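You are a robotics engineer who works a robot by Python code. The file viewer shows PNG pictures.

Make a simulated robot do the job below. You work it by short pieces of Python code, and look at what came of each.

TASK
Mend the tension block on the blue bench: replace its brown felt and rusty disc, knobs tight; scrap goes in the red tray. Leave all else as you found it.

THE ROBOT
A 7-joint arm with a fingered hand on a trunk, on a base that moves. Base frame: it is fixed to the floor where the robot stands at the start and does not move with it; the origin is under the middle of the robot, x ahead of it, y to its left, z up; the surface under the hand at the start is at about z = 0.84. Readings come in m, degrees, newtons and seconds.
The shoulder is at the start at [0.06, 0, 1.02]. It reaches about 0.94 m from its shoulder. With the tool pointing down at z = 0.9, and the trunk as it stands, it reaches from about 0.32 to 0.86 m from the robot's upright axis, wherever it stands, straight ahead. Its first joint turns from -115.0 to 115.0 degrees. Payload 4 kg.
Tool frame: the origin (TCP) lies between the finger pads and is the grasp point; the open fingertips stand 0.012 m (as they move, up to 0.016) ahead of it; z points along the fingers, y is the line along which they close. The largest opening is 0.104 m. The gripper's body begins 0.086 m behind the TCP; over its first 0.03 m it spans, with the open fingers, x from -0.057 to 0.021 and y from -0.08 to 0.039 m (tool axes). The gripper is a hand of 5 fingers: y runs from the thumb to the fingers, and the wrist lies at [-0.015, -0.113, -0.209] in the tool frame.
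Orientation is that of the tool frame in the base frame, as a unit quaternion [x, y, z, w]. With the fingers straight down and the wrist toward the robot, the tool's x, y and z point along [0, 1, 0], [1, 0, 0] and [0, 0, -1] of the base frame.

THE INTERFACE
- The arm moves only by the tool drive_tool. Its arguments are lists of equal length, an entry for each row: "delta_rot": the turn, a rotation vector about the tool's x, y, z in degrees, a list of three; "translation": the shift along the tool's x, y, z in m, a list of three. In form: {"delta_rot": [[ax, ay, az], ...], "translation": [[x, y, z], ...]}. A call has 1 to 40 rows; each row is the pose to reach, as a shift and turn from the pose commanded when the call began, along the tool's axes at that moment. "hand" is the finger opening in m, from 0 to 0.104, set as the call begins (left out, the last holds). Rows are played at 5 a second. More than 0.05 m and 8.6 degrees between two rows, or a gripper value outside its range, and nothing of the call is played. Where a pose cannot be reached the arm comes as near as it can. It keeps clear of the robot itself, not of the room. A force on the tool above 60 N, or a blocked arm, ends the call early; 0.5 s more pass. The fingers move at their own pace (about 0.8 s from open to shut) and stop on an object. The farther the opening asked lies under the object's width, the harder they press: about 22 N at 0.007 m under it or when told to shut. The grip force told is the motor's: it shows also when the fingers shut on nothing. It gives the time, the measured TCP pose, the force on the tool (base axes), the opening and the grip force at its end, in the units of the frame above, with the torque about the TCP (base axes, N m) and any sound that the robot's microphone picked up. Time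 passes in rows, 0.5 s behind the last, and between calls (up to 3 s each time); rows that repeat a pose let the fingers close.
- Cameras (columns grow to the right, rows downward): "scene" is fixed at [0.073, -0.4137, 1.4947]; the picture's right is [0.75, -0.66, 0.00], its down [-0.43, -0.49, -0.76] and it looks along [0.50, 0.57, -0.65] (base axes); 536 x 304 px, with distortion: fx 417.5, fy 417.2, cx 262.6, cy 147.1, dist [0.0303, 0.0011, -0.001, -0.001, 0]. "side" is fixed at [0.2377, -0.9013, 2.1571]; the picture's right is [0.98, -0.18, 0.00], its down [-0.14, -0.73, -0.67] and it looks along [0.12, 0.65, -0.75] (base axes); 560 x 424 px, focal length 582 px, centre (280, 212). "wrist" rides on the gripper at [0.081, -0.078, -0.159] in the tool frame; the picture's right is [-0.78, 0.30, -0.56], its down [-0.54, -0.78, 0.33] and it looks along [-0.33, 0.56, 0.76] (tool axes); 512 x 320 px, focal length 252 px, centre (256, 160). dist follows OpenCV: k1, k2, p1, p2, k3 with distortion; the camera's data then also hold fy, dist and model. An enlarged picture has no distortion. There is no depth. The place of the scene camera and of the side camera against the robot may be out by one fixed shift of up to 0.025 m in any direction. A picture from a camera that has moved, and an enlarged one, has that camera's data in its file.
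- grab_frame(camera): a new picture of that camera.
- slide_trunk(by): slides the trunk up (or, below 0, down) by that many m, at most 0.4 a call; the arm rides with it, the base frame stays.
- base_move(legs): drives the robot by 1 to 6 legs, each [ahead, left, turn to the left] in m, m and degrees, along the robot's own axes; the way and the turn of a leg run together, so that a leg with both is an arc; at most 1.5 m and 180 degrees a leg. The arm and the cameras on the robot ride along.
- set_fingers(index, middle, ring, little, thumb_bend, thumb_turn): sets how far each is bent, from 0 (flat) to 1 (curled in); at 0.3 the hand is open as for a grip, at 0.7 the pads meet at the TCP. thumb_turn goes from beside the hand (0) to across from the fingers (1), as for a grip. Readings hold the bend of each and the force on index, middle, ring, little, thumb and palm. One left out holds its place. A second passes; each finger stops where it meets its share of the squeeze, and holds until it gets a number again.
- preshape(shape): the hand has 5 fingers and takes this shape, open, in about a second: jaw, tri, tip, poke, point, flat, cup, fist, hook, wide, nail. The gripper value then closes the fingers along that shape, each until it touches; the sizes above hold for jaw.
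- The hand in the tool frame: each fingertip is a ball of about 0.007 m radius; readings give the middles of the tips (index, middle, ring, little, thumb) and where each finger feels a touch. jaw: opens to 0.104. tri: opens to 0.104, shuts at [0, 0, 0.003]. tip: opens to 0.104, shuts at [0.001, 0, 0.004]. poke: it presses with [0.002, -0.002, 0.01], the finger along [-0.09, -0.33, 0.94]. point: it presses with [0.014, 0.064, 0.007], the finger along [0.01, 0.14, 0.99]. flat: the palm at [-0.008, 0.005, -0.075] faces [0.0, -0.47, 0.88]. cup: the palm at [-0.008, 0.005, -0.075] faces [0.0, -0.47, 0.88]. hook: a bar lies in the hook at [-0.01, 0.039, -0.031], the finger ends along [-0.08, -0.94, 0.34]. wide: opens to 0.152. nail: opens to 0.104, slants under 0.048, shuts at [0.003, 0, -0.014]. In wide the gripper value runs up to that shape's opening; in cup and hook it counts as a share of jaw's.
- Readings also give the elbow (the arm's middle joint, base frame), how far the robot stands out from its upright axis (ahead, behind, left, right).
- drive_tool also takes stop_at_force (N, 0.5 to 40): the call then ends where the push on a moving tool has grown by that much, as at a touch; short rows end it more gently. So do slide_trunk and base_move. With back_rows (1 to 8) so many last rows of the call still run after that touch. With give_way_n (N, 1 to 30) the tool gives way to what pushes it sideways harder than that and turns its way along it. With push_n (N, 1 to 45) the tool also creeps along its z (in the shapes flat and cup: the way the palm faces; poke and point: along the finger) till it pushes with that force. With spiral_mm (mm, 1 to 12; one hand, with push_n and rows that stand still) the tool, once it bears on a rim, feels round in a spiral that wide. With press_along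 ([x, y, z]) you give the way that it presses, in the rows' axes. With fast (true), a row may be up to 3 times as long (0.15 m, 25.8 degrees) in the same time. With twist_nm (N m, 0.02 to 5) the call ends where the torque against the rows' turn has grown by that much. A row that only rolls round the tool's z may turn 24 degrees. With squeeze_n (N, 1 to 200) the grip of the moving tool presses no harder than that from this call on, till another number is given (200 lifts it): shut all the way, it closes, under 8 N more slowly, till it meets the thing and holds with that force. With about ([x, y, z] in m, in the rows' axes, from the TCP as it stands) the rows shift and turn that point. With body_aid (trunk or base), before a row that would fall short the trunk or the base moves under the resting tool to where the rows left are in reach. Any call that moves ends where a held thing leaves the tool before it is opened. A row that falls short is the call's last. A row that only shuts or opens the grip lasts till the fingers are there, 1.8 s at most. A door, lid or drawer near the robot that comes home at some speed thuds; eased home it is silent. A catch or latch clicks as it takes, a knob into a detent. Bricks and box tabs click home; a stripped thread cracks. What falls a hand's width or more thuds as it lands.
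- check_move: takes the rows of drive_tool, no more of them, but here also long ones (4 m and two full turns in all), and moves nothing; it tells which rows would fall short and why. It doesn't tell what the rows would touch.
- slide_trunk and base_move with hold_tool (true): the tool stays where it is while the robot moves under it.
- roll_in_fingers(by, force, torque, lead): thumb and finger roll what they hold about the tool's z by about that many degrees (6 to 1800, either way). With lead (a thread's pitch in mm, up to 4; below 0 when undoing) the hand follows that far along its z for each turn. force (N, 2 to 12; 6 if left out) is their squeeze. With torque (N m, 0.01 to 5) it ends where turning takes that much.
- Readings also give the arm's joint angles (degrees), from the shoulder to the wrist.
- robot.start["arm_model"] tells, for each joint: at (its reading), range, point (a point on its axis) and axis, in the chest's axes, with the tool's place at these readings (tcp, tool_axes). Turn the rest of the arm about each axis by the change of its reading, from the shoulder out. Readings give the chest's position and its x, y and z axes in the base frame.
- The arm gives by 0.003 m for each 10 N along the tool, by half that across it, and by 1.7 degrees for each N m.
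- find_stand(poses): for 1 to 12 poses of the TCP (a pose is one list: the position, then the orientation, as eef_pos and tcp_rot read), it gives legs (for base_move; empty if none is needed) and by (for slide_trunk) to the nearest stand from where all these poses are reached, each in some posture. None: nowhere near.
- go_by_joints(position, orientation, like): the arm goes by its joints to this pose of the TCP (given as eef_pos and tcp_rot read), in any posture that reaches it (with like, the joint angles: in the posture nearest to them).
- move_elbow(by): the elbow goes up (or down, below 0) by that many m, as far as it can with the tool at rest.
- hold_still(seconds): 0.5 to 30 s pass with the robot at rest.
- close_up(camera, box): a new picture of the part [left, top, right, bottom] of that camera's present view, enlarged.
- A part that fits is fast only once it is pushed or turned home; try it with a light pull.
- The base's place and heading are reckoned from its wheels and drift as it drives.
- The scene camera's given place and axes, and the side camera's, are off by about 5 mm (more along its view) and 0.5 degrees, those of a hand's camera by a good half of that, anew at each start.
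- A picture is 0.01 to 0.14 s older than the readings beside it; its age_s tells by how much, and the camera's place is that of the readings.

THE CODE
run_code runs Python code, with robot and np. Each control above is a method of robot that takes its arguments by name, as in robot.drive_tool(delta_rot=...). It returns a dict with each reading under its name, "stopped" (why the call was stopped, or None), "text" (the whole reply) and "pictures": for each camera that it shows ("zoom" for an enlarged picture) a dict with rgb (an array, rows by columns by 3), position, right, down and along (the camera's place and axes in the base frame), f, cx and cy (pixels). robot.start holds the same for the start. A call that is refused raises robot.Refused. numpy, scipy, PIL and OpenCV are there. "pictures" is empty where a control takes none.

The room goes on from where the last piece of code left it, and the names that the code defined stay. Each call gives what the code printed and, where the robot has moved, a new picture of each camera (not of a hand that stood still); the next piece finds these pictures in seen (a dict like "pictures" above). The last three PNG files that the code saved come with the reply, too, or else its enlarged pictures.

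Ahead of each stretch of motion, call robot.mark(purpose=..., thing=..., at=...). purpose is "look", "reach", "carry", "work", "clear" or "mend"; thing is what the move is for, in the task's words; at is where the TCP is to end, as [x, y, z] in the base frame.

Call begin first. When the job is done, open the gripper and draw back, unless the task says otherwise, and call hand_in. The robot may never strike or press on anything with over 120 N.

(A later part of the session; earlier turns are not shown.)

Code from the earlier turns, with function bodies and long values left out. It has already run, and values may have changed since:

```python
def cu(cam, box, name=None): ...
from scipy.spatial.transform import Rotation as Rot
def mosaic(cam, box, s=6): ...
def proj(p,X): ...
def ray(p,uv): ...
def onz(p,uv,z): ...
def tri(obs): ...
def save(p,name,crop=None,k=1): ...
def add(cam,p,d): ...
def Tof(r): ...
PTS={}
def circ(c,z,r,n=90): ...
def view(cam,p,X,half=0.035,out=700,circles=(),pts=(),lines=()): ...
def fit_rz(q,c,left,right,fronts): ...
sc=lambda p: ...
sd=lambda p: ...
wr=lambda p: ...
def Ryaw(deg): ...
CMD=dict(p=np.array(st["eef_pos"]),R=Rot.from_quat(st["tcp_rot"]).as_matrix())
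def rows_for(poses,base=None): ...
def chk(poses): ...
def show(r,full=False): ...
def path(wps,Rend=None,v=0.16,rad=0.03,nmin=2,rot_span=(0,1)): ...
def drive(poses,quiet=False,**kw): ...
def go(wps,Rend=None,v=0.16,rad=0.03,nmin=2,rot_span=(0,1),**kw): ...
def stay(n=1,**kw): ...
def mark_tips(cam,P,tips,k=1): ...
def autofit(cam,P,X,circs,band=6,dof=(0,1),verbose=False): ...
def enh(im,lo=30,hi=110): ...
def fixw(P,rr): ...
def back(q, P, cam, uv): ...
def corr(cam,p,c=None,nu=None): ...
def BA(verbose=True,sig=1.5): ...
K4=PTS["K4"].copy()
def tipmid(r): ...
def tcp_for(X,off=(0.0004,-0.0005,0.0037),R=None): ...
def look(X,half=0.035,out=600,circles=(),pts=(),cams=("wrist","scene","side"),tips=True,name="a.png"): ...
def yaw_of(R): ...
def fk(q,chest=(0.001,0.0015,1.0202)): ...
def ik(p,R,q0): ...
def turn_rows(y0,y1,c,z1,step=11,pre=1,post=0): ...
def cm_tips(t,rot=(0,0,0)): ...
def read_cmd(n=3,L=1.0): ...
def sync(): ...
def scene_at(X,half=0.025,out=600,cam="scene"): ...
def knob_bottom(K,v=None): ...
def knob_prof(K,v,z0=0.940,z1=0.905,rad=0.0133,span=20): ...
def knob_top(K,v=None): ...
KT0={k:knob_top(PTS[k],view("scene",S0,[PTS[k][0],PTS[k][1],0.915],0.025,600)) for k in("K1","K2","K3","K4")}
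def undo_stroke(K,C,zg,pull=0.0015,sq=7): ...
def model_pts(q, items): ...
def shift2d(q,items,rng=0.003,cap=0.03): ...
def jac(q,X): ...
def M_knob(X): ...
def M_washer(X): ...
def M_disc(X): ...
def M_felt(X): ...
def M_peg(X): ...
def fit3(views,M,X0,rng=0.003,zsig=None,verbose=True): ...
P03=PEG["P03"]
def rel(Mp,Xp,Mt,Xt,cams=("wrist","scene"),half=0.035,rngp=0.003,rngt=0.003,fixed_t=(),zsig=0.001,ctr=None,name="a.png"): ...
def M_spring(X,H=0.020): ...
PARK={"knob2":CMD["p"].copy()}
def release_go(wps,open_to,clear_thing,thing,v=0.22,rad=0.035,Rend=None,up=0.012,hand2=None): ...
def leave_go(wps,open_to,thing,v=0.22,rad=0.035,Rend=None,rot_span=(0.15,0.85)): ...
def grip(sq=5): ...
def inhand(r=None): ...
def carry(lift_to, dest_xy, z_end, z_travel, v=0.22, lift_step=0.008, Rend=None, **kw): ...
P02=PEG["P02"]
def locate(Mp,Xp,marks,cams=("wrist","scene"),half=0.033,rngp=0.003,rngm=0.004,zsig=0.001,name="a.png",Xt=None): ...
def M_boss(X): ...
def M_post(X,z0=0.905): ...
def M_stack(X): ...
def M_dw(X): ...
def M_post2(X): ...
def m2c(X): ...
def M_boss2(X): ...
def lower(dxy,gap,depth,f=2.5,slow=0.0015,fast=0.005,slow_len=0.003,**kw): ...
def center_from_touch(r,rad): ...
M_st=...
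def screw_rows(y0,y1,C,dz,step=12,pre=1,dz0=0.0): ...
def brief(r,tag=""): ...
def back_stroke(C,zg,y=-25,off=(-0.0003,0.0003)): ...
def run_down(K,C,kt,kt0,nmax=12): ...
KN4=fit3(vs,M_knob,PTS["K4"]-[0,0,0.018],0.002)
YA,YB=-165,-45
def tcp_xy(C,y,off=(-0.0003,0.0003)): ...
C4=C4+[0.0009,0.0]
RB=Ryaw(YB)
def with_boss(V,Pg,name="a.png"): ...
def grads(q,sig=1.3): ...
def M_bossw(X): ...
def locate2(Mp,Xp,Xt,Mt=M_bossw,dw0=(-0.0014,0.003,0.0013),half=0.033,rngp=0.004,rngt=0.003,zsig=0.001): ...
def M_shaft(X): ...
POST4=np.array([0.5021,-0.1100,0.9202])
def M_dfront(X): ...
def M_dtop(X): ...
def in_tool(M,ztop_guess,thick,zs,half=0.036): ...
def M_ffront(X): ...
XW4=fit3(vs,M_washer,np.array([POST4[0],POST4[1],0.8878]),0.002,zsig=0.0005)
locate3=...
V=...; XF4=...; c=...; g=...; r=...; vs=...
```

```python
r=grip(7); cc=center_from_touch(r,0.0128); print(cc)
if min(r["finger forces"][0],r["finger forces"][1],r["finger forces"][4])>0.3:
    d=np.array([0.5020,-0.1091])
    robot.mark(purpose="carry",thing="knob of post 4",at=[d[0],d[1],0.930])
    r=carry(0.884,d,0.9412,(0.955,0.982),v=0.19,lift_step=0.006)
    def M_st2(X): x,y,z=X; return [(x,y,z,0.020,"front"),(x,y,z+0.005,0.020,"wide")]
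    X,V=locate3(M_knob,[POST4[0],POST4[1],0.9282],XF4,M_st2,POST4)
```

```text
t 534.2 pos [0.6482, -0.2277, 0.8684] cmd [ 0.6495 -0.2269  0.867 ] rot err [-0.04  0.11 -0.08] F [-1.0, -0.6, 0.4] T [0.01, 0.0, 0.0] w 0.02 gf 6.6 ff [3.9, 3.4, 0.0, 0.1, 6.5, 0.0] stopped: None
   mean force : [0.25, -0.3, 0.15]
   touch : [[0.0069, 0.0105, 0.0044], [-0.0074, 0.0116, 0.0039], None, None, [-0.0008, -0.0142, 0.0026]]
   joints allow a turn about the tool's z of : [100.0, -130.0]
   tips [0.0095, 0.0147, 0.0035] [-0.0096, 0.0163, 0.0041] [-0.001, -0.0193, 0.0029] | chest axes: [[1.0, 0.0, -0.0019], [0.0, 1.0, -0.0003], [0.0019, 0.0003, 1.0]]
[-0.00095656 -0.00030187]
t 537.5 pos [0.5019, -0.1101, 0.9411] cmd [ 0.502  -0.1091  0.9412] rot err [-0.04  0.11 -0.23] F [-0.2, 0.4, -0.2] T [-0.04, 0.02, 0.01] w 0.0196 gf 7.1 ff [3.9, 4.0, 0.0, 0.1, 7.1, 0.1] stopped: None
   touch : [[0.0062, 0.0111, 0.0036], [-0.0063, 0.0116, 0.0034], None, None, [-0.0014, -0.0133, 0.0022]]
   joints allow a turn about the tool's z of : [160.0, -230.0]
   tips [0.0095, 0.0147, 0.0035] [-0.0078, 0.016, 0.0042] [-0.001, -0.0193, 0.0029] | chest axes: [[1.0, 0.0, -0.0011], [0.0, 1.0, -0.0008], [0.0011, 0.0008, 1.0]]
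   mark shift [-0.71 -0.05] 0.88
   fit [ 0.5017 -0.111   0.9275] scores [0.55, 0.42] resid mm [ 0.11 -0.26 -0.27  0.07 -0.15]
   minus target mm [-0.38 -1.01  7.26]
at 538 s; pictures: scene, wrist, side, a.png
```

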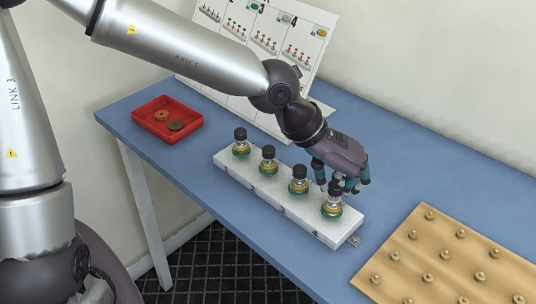

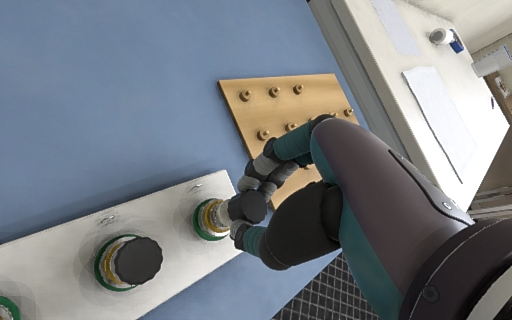

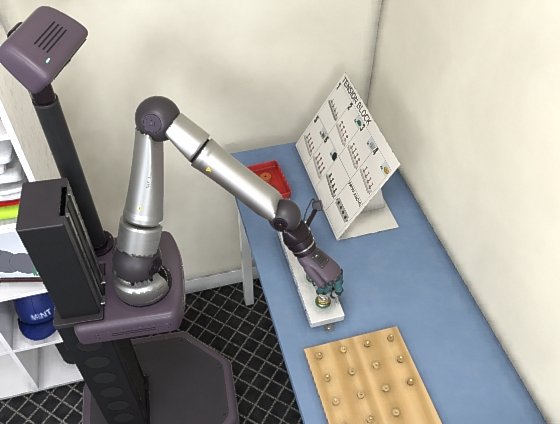

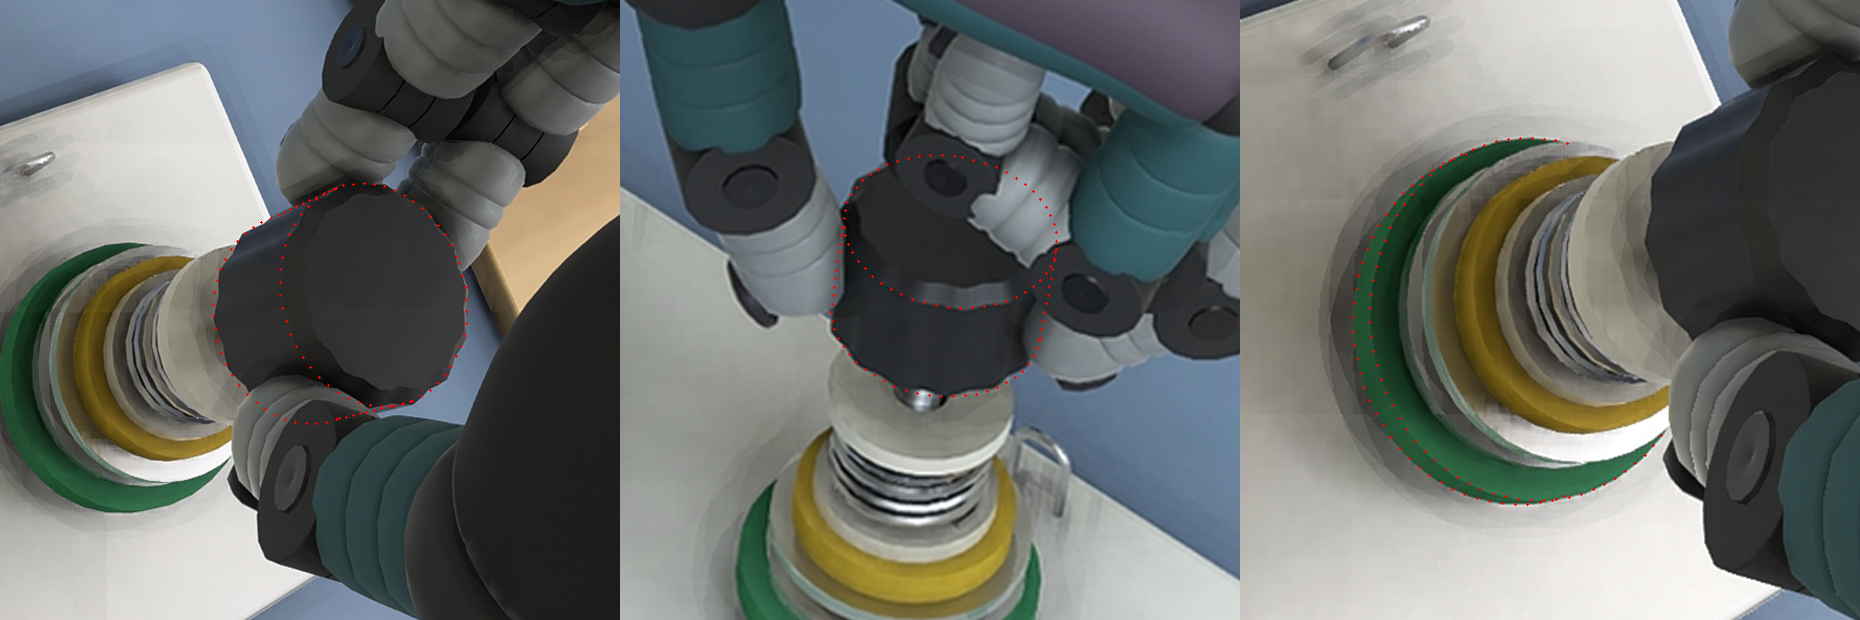

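```python
r=lower((0.0004,0.0009),0.0073,0.0052,f=2.2,slow=0.001,slow_len=0.006); print(CMD["p"])
v=scene_at([K4[0],K4[1],0.915]); kt=knob_top(K4,v); print("knob 4 above tight, mm",round((kt-KT0["K4"])*1000,2))
V=look([K4[0],K4[1],0.922],half=0.03,out=600,circles=[(KN4,0.9165,0.0134)],cams=("wrist","scene"))
print(chk([(CMD["p"],Ryaw(y)) for y in range(-55,-166,-10)]))
```

```text
t 539.9 pos [0.5024, -0.1091, 0.9318] cmd [ 0.5024 -0.1091  0.9318] rot err [-0.15  0.06 -0.08] F [1.7, -2.9, -0.9] T [-0.06, 0.01, -0.01] w 0.0197 gf 7.2 ff [4.4, 5.0, 0.0, 0.0, 6.3, 0.1] stopped: stopped in row 9: the force on the tool changed by as much as was asked; the commanded pose now lies on the row's line, as far along as the tool got
   touch : [[0.0069, 0.0108, 0.0043], [-0.0074, 0.012, 0.004], None, None, [-0.0002, -0.0141, 0.0026]]
   joints allow a turn about the tool's z of : [170.0, -230.0]
   stopped in row 9 : the force on the tool changed by as much as was asked; the commanded pose now lies on the row's line, as far along as the tool got
   tips [0.0095, 0.0147, 0.0035] [-0.0078, 0.016, 0.0042] [-0.001, -0.0193, 0.0029] | stopped in row 9: the force on the tool changed by as much as was asked; the commanded pose now lies on the row's line, as far along as the tool got
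[ 0.50263409 -0.10847171  0.93077339]
knob 4 above tight, mm 4.1
every row is in reach
fingertips at the last pose, as now bent (base frame): [[0.49, -0.121, 0.927], [0.485, -0.105, 0.927], [0.501, -0.083, 0.996], [0.498, -0.072, 1.002], [0.521, -0.104, 0.928]]
at 540 s; pictures: scene, wrist, side, a.png
```

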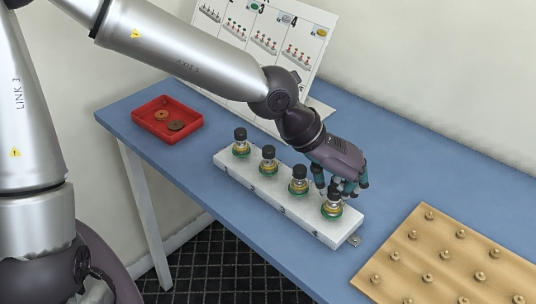

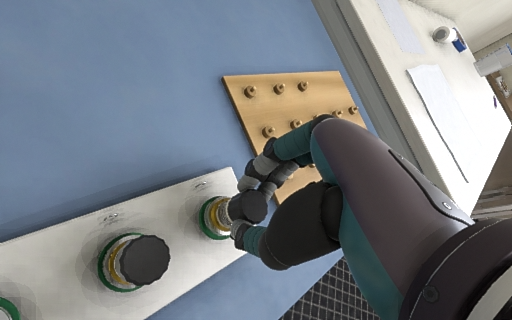

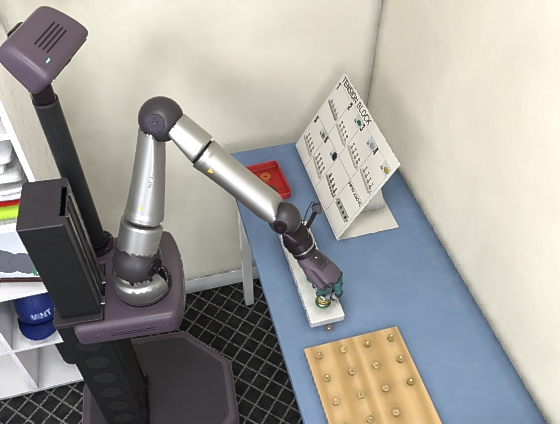

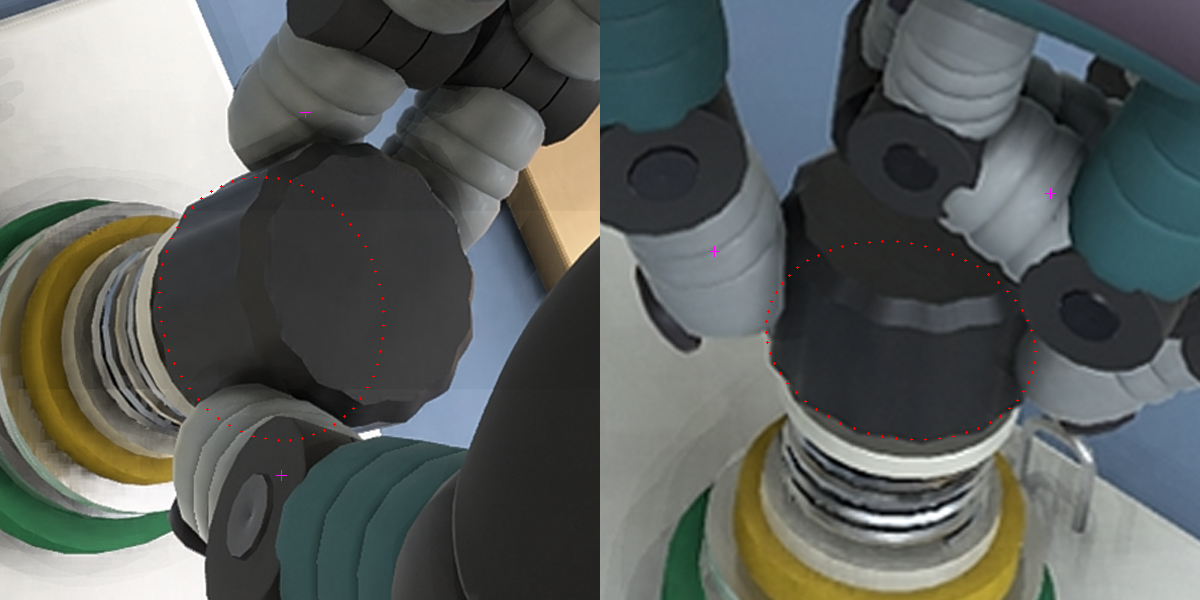

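```python
robot.mark(purpose="work",thing="knob of post 4",at=[C4[0],C4[1],0.9262])
keep=CMD["p"].copy(); CMD["p"]=keep+[0.0003,-0.0006,0]
rows=screw_rows(YB,YA,C4,-0.00033,pre=0,dz0=-0.0008); CMD["p"]=keep
r=drive(rows,twist_nm=0.15,quiet=True); brief(r)
if not r["stopped"]:
    r=back_stroke(C4,0.9298,y=YB)
    v=scene_at([K4[0],K4[1],0.915]); kt=knob_top(K4,v); print("knob 4 above tight, mm",round((kt-KT0["K4"])*1000,2)); save(v,"a.png")
else: sync()
```

```text
t 542.8 pos [0.5019, -0.1111, 0.9307] yaw -165.2 F [-0.9, 3.3, 0.5] T [0.01, 0.02, 0.0] ff [2.7, 4.1, 0.1, 0.1, 6.7, 0.0] w 0.0197 stopped None {}
knob 4 above tight, mm 3.8
at 546 s; pictures: scene, wrist, side, a.png
```

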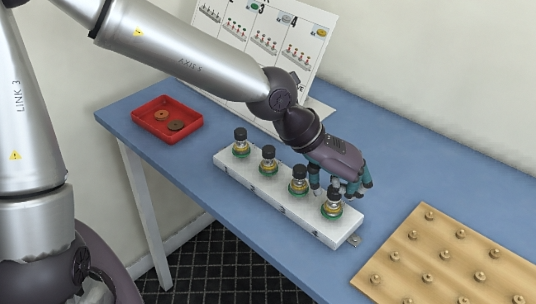

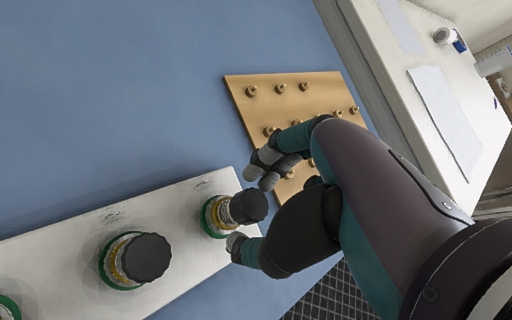

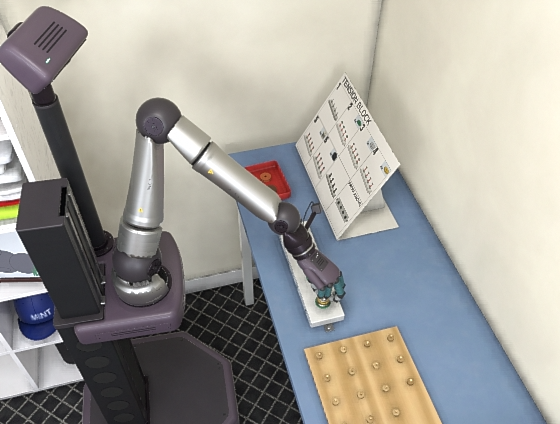

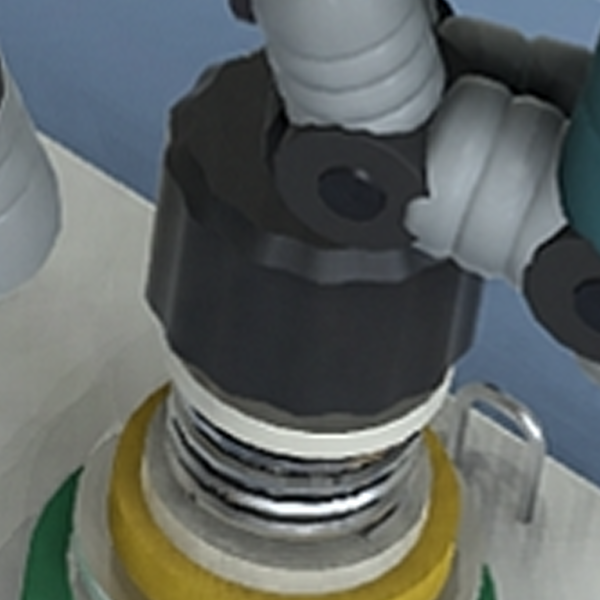

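```python
C4=C4+[0.0,0.0003]
for i in range(11):
    if kt-KT0["K4"]<0.00028: break
    r=drive(screw_rows(YB,YA,C4,-0.00035,pre=1),hand=0.0,squeeze_n=7,twist_nm=0.12,quiet=True); brief(r,"turn")
    if r["stopped"]: sync(); break
    r=back_stroke(C4,0.9262+max(0,kt-0.00033-KT0["K4"]),y=YB)
    v=scene_at([K4[0],K4[1],0.915]); k2=knob_top(K4,v); print("   knob above tight, mm",round((k2-KT0["K4"])*1000,2)); save(v,"a.png")
    bad=kt-k2<0.00012 or kt-k2>0.0007; kt=k2
    if bad: break
```

```text
turn t 550.4 pos [0.5018, -0.1092, 0.9299] yaw -164.9 F [-0.8, -2.0, 0.3] T [0.01, -0.05, -0.01] ff [2.9, 3.7, 0.0, 0.1, 5.1, 0.0] w 0.0197 stopped None {}
   knob above tight, mm 3.45
turn t 557.7 pos [0.5019, -0.1094, 0.9306] yaw -165.0 F [-2.1, -1.8, 2.0] T [0.01, 0.03, 0.03] ff [5.0, 3.2, 0.0, 0.0, 5.9, 0.1] w 0.0197 stopped None {}
   knob above tight, mm 3.1
turn t 565.1 pos [0.503, -0.1072, 0.9291] yaw -165.0 F [1.6, -0.6, 0.4] T [-0.01, 0.05, 0.04] ff [2.8, 2.1, 0.1, 0.0, 6.1, 0.0] w 0.0198 stopped None {}
   knob above tight, mm 2.75
turn t 572.3 pos [0.5023, -0.1104, 0.9295] yaw -165.0 F [-0.3, -0.3, -0.2] T [0.0, 0.02, 0.02] ff [2.2, 3.5, 0.0, 0.0, 4.0, 0.1] w 0.0201 stopped None {}
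   knob above tight, mm 2.45
turn t 579.3 pos [0.5021, -0.1088, 0.9298] yaw -165.1 F [1.8, -0.1, 1.6] T [-0.02, -0.02, 0.01] ff [4.1, 2.3, 0.1, 0.0, 7.3, 0.0] w 0.0184 stopped None {}
   knob above tight, mm 2.1
turn t 587.1 pos [0.5011, -0.1096, 0.9289] yaw -165.0 F [0.3, 0.3, 0.2] T [-0.03, 0.02, -0.01] ff [3.3, 2.3, 0.1, 0.1, 5.7, 0.0] w 0.0204 stopped None {}
   knob above tight, mm 1.8
turn t 594.3 pos [0.5027, -0.1095, 0.9286] yaw -165.0 F [0.0, 0.4, -0.9] T [0.01, -0.01, 0.0] ff [3.2, 2.5, 0.0, 0.1, 4.0, 0.0] w 0.0191 stopped None {}
   knob above tight, mm 1.5
turn t 601.4 pos [0.502, -0.1101, 0.9281] yaw -165.2 F [2.5, 1.4, 1.1] T [0.01, 0.03, 0.02] ff [2.6, 2.4, 0.1, 0.0, 6.8, 0.0] w 0.0192 stopped None {}
   knob above tight, mm 1.15
turn t 608.8 pos [0.5023, -0.1098, 0.9279] yaw -164.9 F [0.7, -1.5, 0.4] T [0.0, 0.02, 0.04] ff [4.6, 3.3, 0.0, 0.0, 6.1, 0.0] w 0.0175 stopped None {}
   knob above tight, mm 0.8
turn t 616.0 pos [0.503, -0.1096, 0.9275] yaw -165.0 F [-0.5, -0.5, 0.2] T [-0.03, 0.02, 0.03] ff [3.7, 3.0, 0.0, 0.0, 5.4, 0.0] w 0.0215 stopped None {}
   knob above tight, mm 0.5
turn t 623.5 pos [0.5021, -0.1096, 0.9275] yaw -165.0 F [0.8, -0.7, -0.5] T [-0.02, 0.04, 0.03] ff [3.9, 2.6, 0.1, 0.0, 6.3, 0.0] w 0.0183 stopped None {}
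   knob above tight, mm 0.2
at 627 s; pictures: scene, wrist, side, a.png
```

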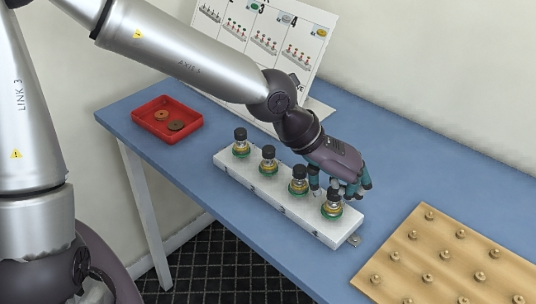

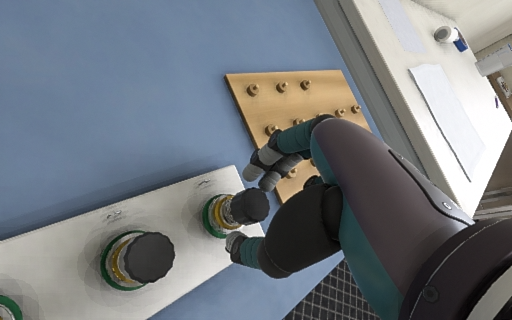

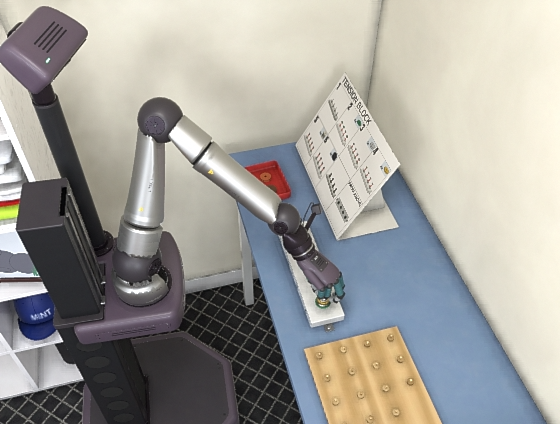

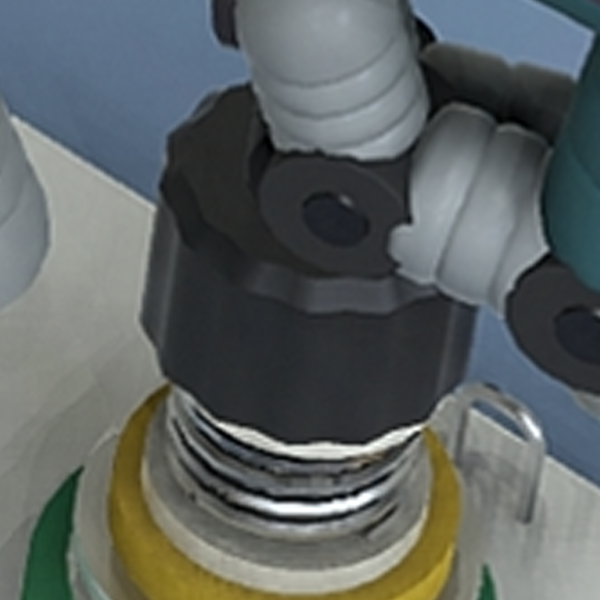

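```python
rows=screw_rows(YB,-180,C4,-0.0003,step=5,pre=1)
t=chk(rows); print(t.split("\n")[0])
if not t.startswith("every"): rows=screw_rows(YB,YA,C4,-0.0003,step=5,pre=1)
r=drive(rows,hand=0.0,squeeze_n=12,twist_nm=0.16,quiet=True); brief(r,"turn"); print(r["text"])
```

```text
every row is in reach
turn t 634.5 pos [0.5036, -0.1087, 0.9263] yaw -155.3 F [-1.9, 0.0, 0.7] T [-0.01, 0.01, 0.11] ff [8.9, 4.8, 0.0, 0.0, 10.0, 0.0] w 0.0191 stopped stopped in row 25: the torque grew by the amount asked; the commanded pose is now the measured one {}
time_s: 634.5
eef_pos: [0.5036, -0.1087, 0.9263]
tcp_rot: [0.842, -0.54, 0.0, 0.004]
contact_force: [-1.9, 0.0, 0.7]
torque: [-0.01, 0.01, 0.11]
width: 0.0191
grasp_force: 11.9
shape: tri
bend: [0.64, 0.64, 1.0, 1.0, 0.62, 1.0]
finger forces: [8.9, 4.8, 0.0, 0.0, 10.0, 0.0]
fingertips: [[0.0094, 0.0157, 0.004], [-0.0086, 0.0161, 0.0046], [-0.0248, -0.0044, -0.066], [-0.0364, -0.0061, -0.0702], [-0.0003, -0.0174, 0.0037]]
touch: [[0.0062, 0.0106, 0.0039], [-0.0072, 0.0122, 0.004], -, -, [0.0002, -0.0132, 0.0023]]
joint angles: [-33.0, 67.1, -79.9, 75.7, 31.3, 102.1, 112.8]
elbow: [0.3301, 0.179, 1.159]
joints allow a turn about the tool's z of: [60.0, -140.0]
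trunk travel left (down, up): [-0.6, 0.39]
robot x, y, heading: [-0.0012, -0.001, 0.1]
stands out: [0.667, 0.276, 0.276, 0.276]
chest position: [0.002, 0.0007, 1.0204]
chest axes: [[1.0, 0.0001, -0.0016], [-0.0001, 1.0, -0.001], [0.0016, 0.001, 1.0]]
stopped in row 25: the torque grew by the amount asked; the commanded pose is now the measured one
at 635 s; pictures: scene, wrist, side
```

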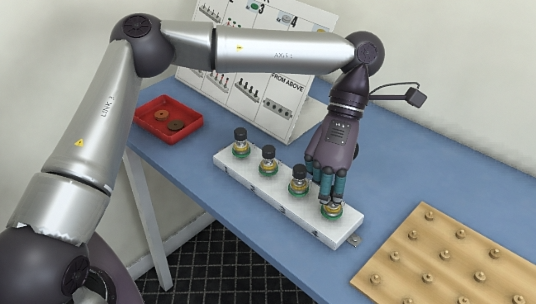

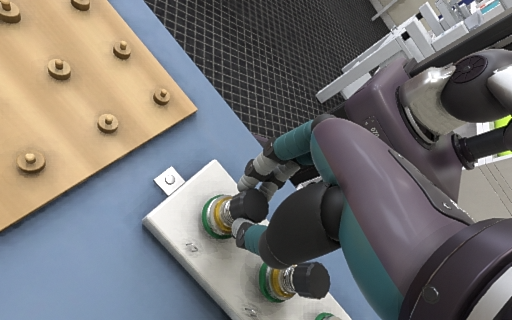

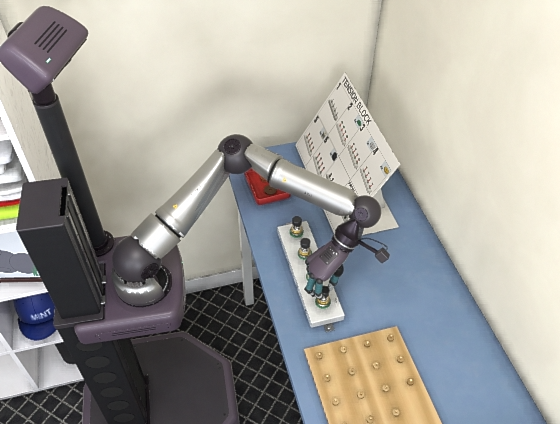

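```python
sync(); y0=yaw_of(CMD["R"]); p0=CMD["p"].copy(); Rc=CMD["R"].copy()
rows=[(p0,Rot.from_euler("z",-a,degrees=True).as_matrix()@Rc) for a in (2,4,6,8,10)]+[(p0,Rot.from_euler("z",-10,degrees=True).as_matrix()@Rc)]*2
r=drive(rows,twist_nm=0.08,quiet=True); brief(r,"snug"); print(r["text"].split("\n")[-1], r.get("mean torque"))
```

```text
snug t 637.6 pos [0.5037, -0.109, 0.9259] yaw -165.2 F [-2.5, -1.3, 0.7] T [0.0, 0.0, 0.21] ff [9.9, 5.0, 0.1, 0.0, 10.4, 0.1] w 0.0202 stopped None {}
chest axes: [[1.0, 0.0, -0.0017], [0.0, 1.0, -0.0009], [0.0017, 0.0009, 1.0]] None
at 638 s; pictures: scene, wrist, side
```

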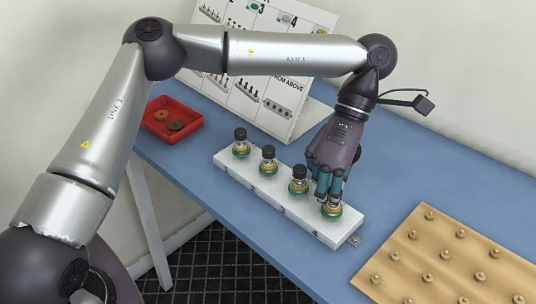

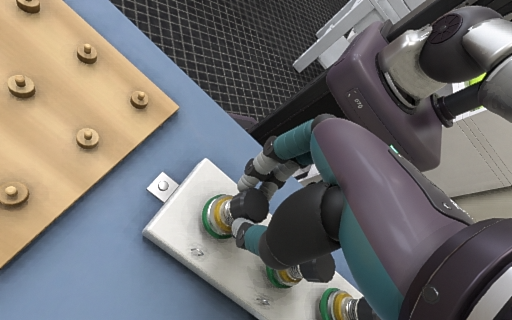

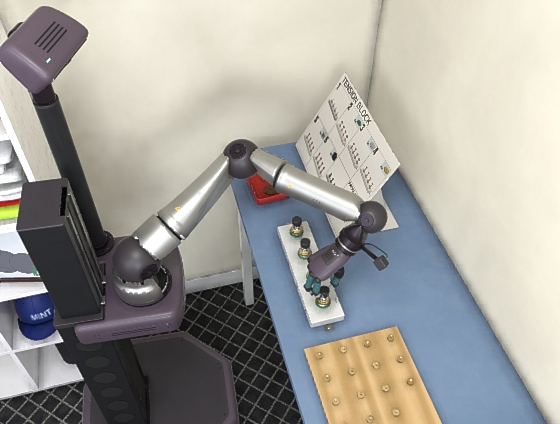

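```python
c=CMD["p"].copy(); g=np.array([0.47,-0.12,1.07])
rows=[(c,CMD["R"])]+path([[c[0],c[1],1.0],g],Ryaw(-100),0.18,0.04,rot_span=(0.3,1))
print(chk(rows).split("\n")[0])
robot.mark(purpose="clear",thing="knob of post 4",at=g.tolist())
r=drive(rows,hand=0.06)
Sf=mosaic("scene",[200,115,380,260]); Df=mosaic("side",[265,205,360,340])
for k in("K1","K2","K3","K4"):
    print(k,"knob top against the start, mm",round((knob_top(PTS[k],view("scene",Sf,[PTS[k][0],PTS[k][1],0.915],0.025,600))-KT0[k])*1000,2))
save(Sf,"a.png")
```

```text
every row is in reach
t 643.5 pos [0.4705, -0.1195, 1.0693] cmd [ 0.47 -0.12  1.07] rot err [ 0.14  0.33 -0.1 ] F [0.0, 0.3, 0.5] T [0.02, 0.04, -0.02] w 0.0587 gf 0.0 ff [0.0, 0.0, 0.0, 0.0, 0.0, 0.1] stopped: None
   joints allow a turn about the tool's z of : [60.0, -150.0]
   tips [0.0085, 0.0374, 0.0039] [-0.0089, 0.0372, 0.0042] [0.0005, -0.0383, 0.0029] | chest axes: [[1.0, 0.0, -0.0013], [0.0, 1.0, -0.0011], [0.0013, 0.0011, 1.0]]
K1 knob top against the start, mm 0.0
K2 knob top against the start, mm -0.05
K3 knob top against the start, mm 0.0
K4 knob top against the start, mm 0.0
at 644 s; pictures: scene, wrist, side, a.png
```

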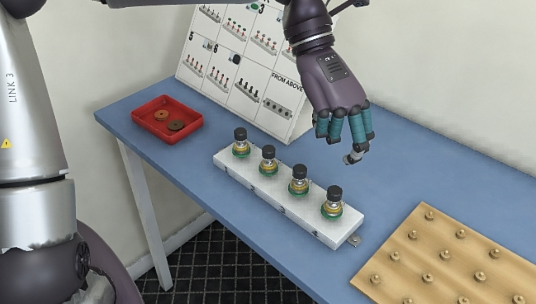

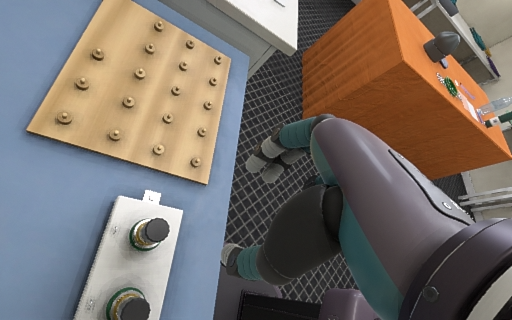

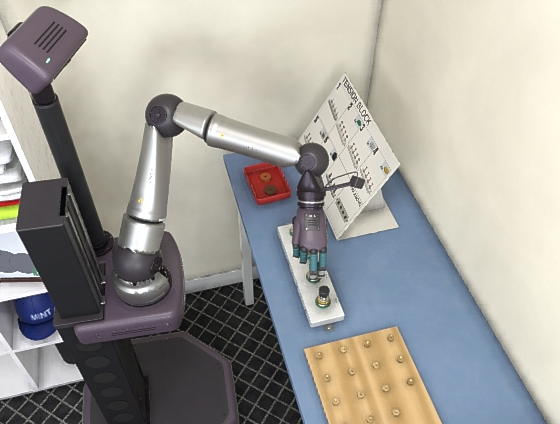

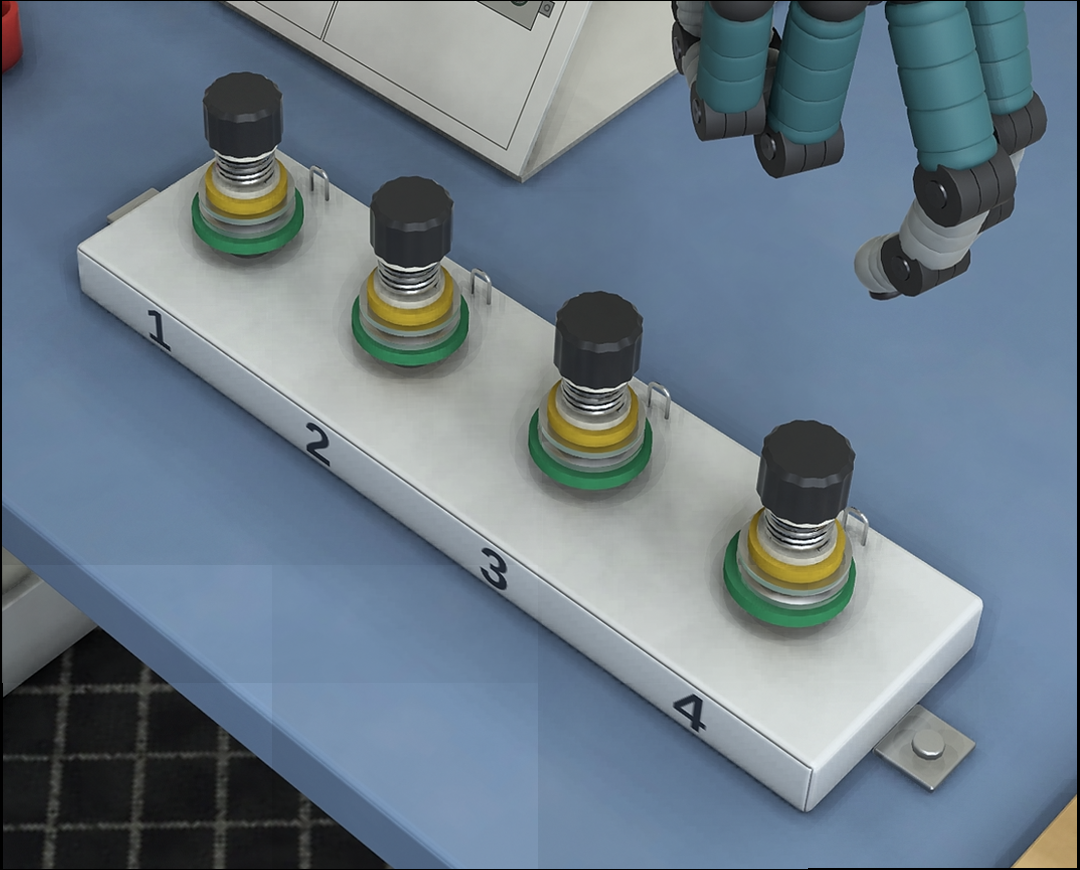

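Request:
hand_in()

```text
Handed in.
```

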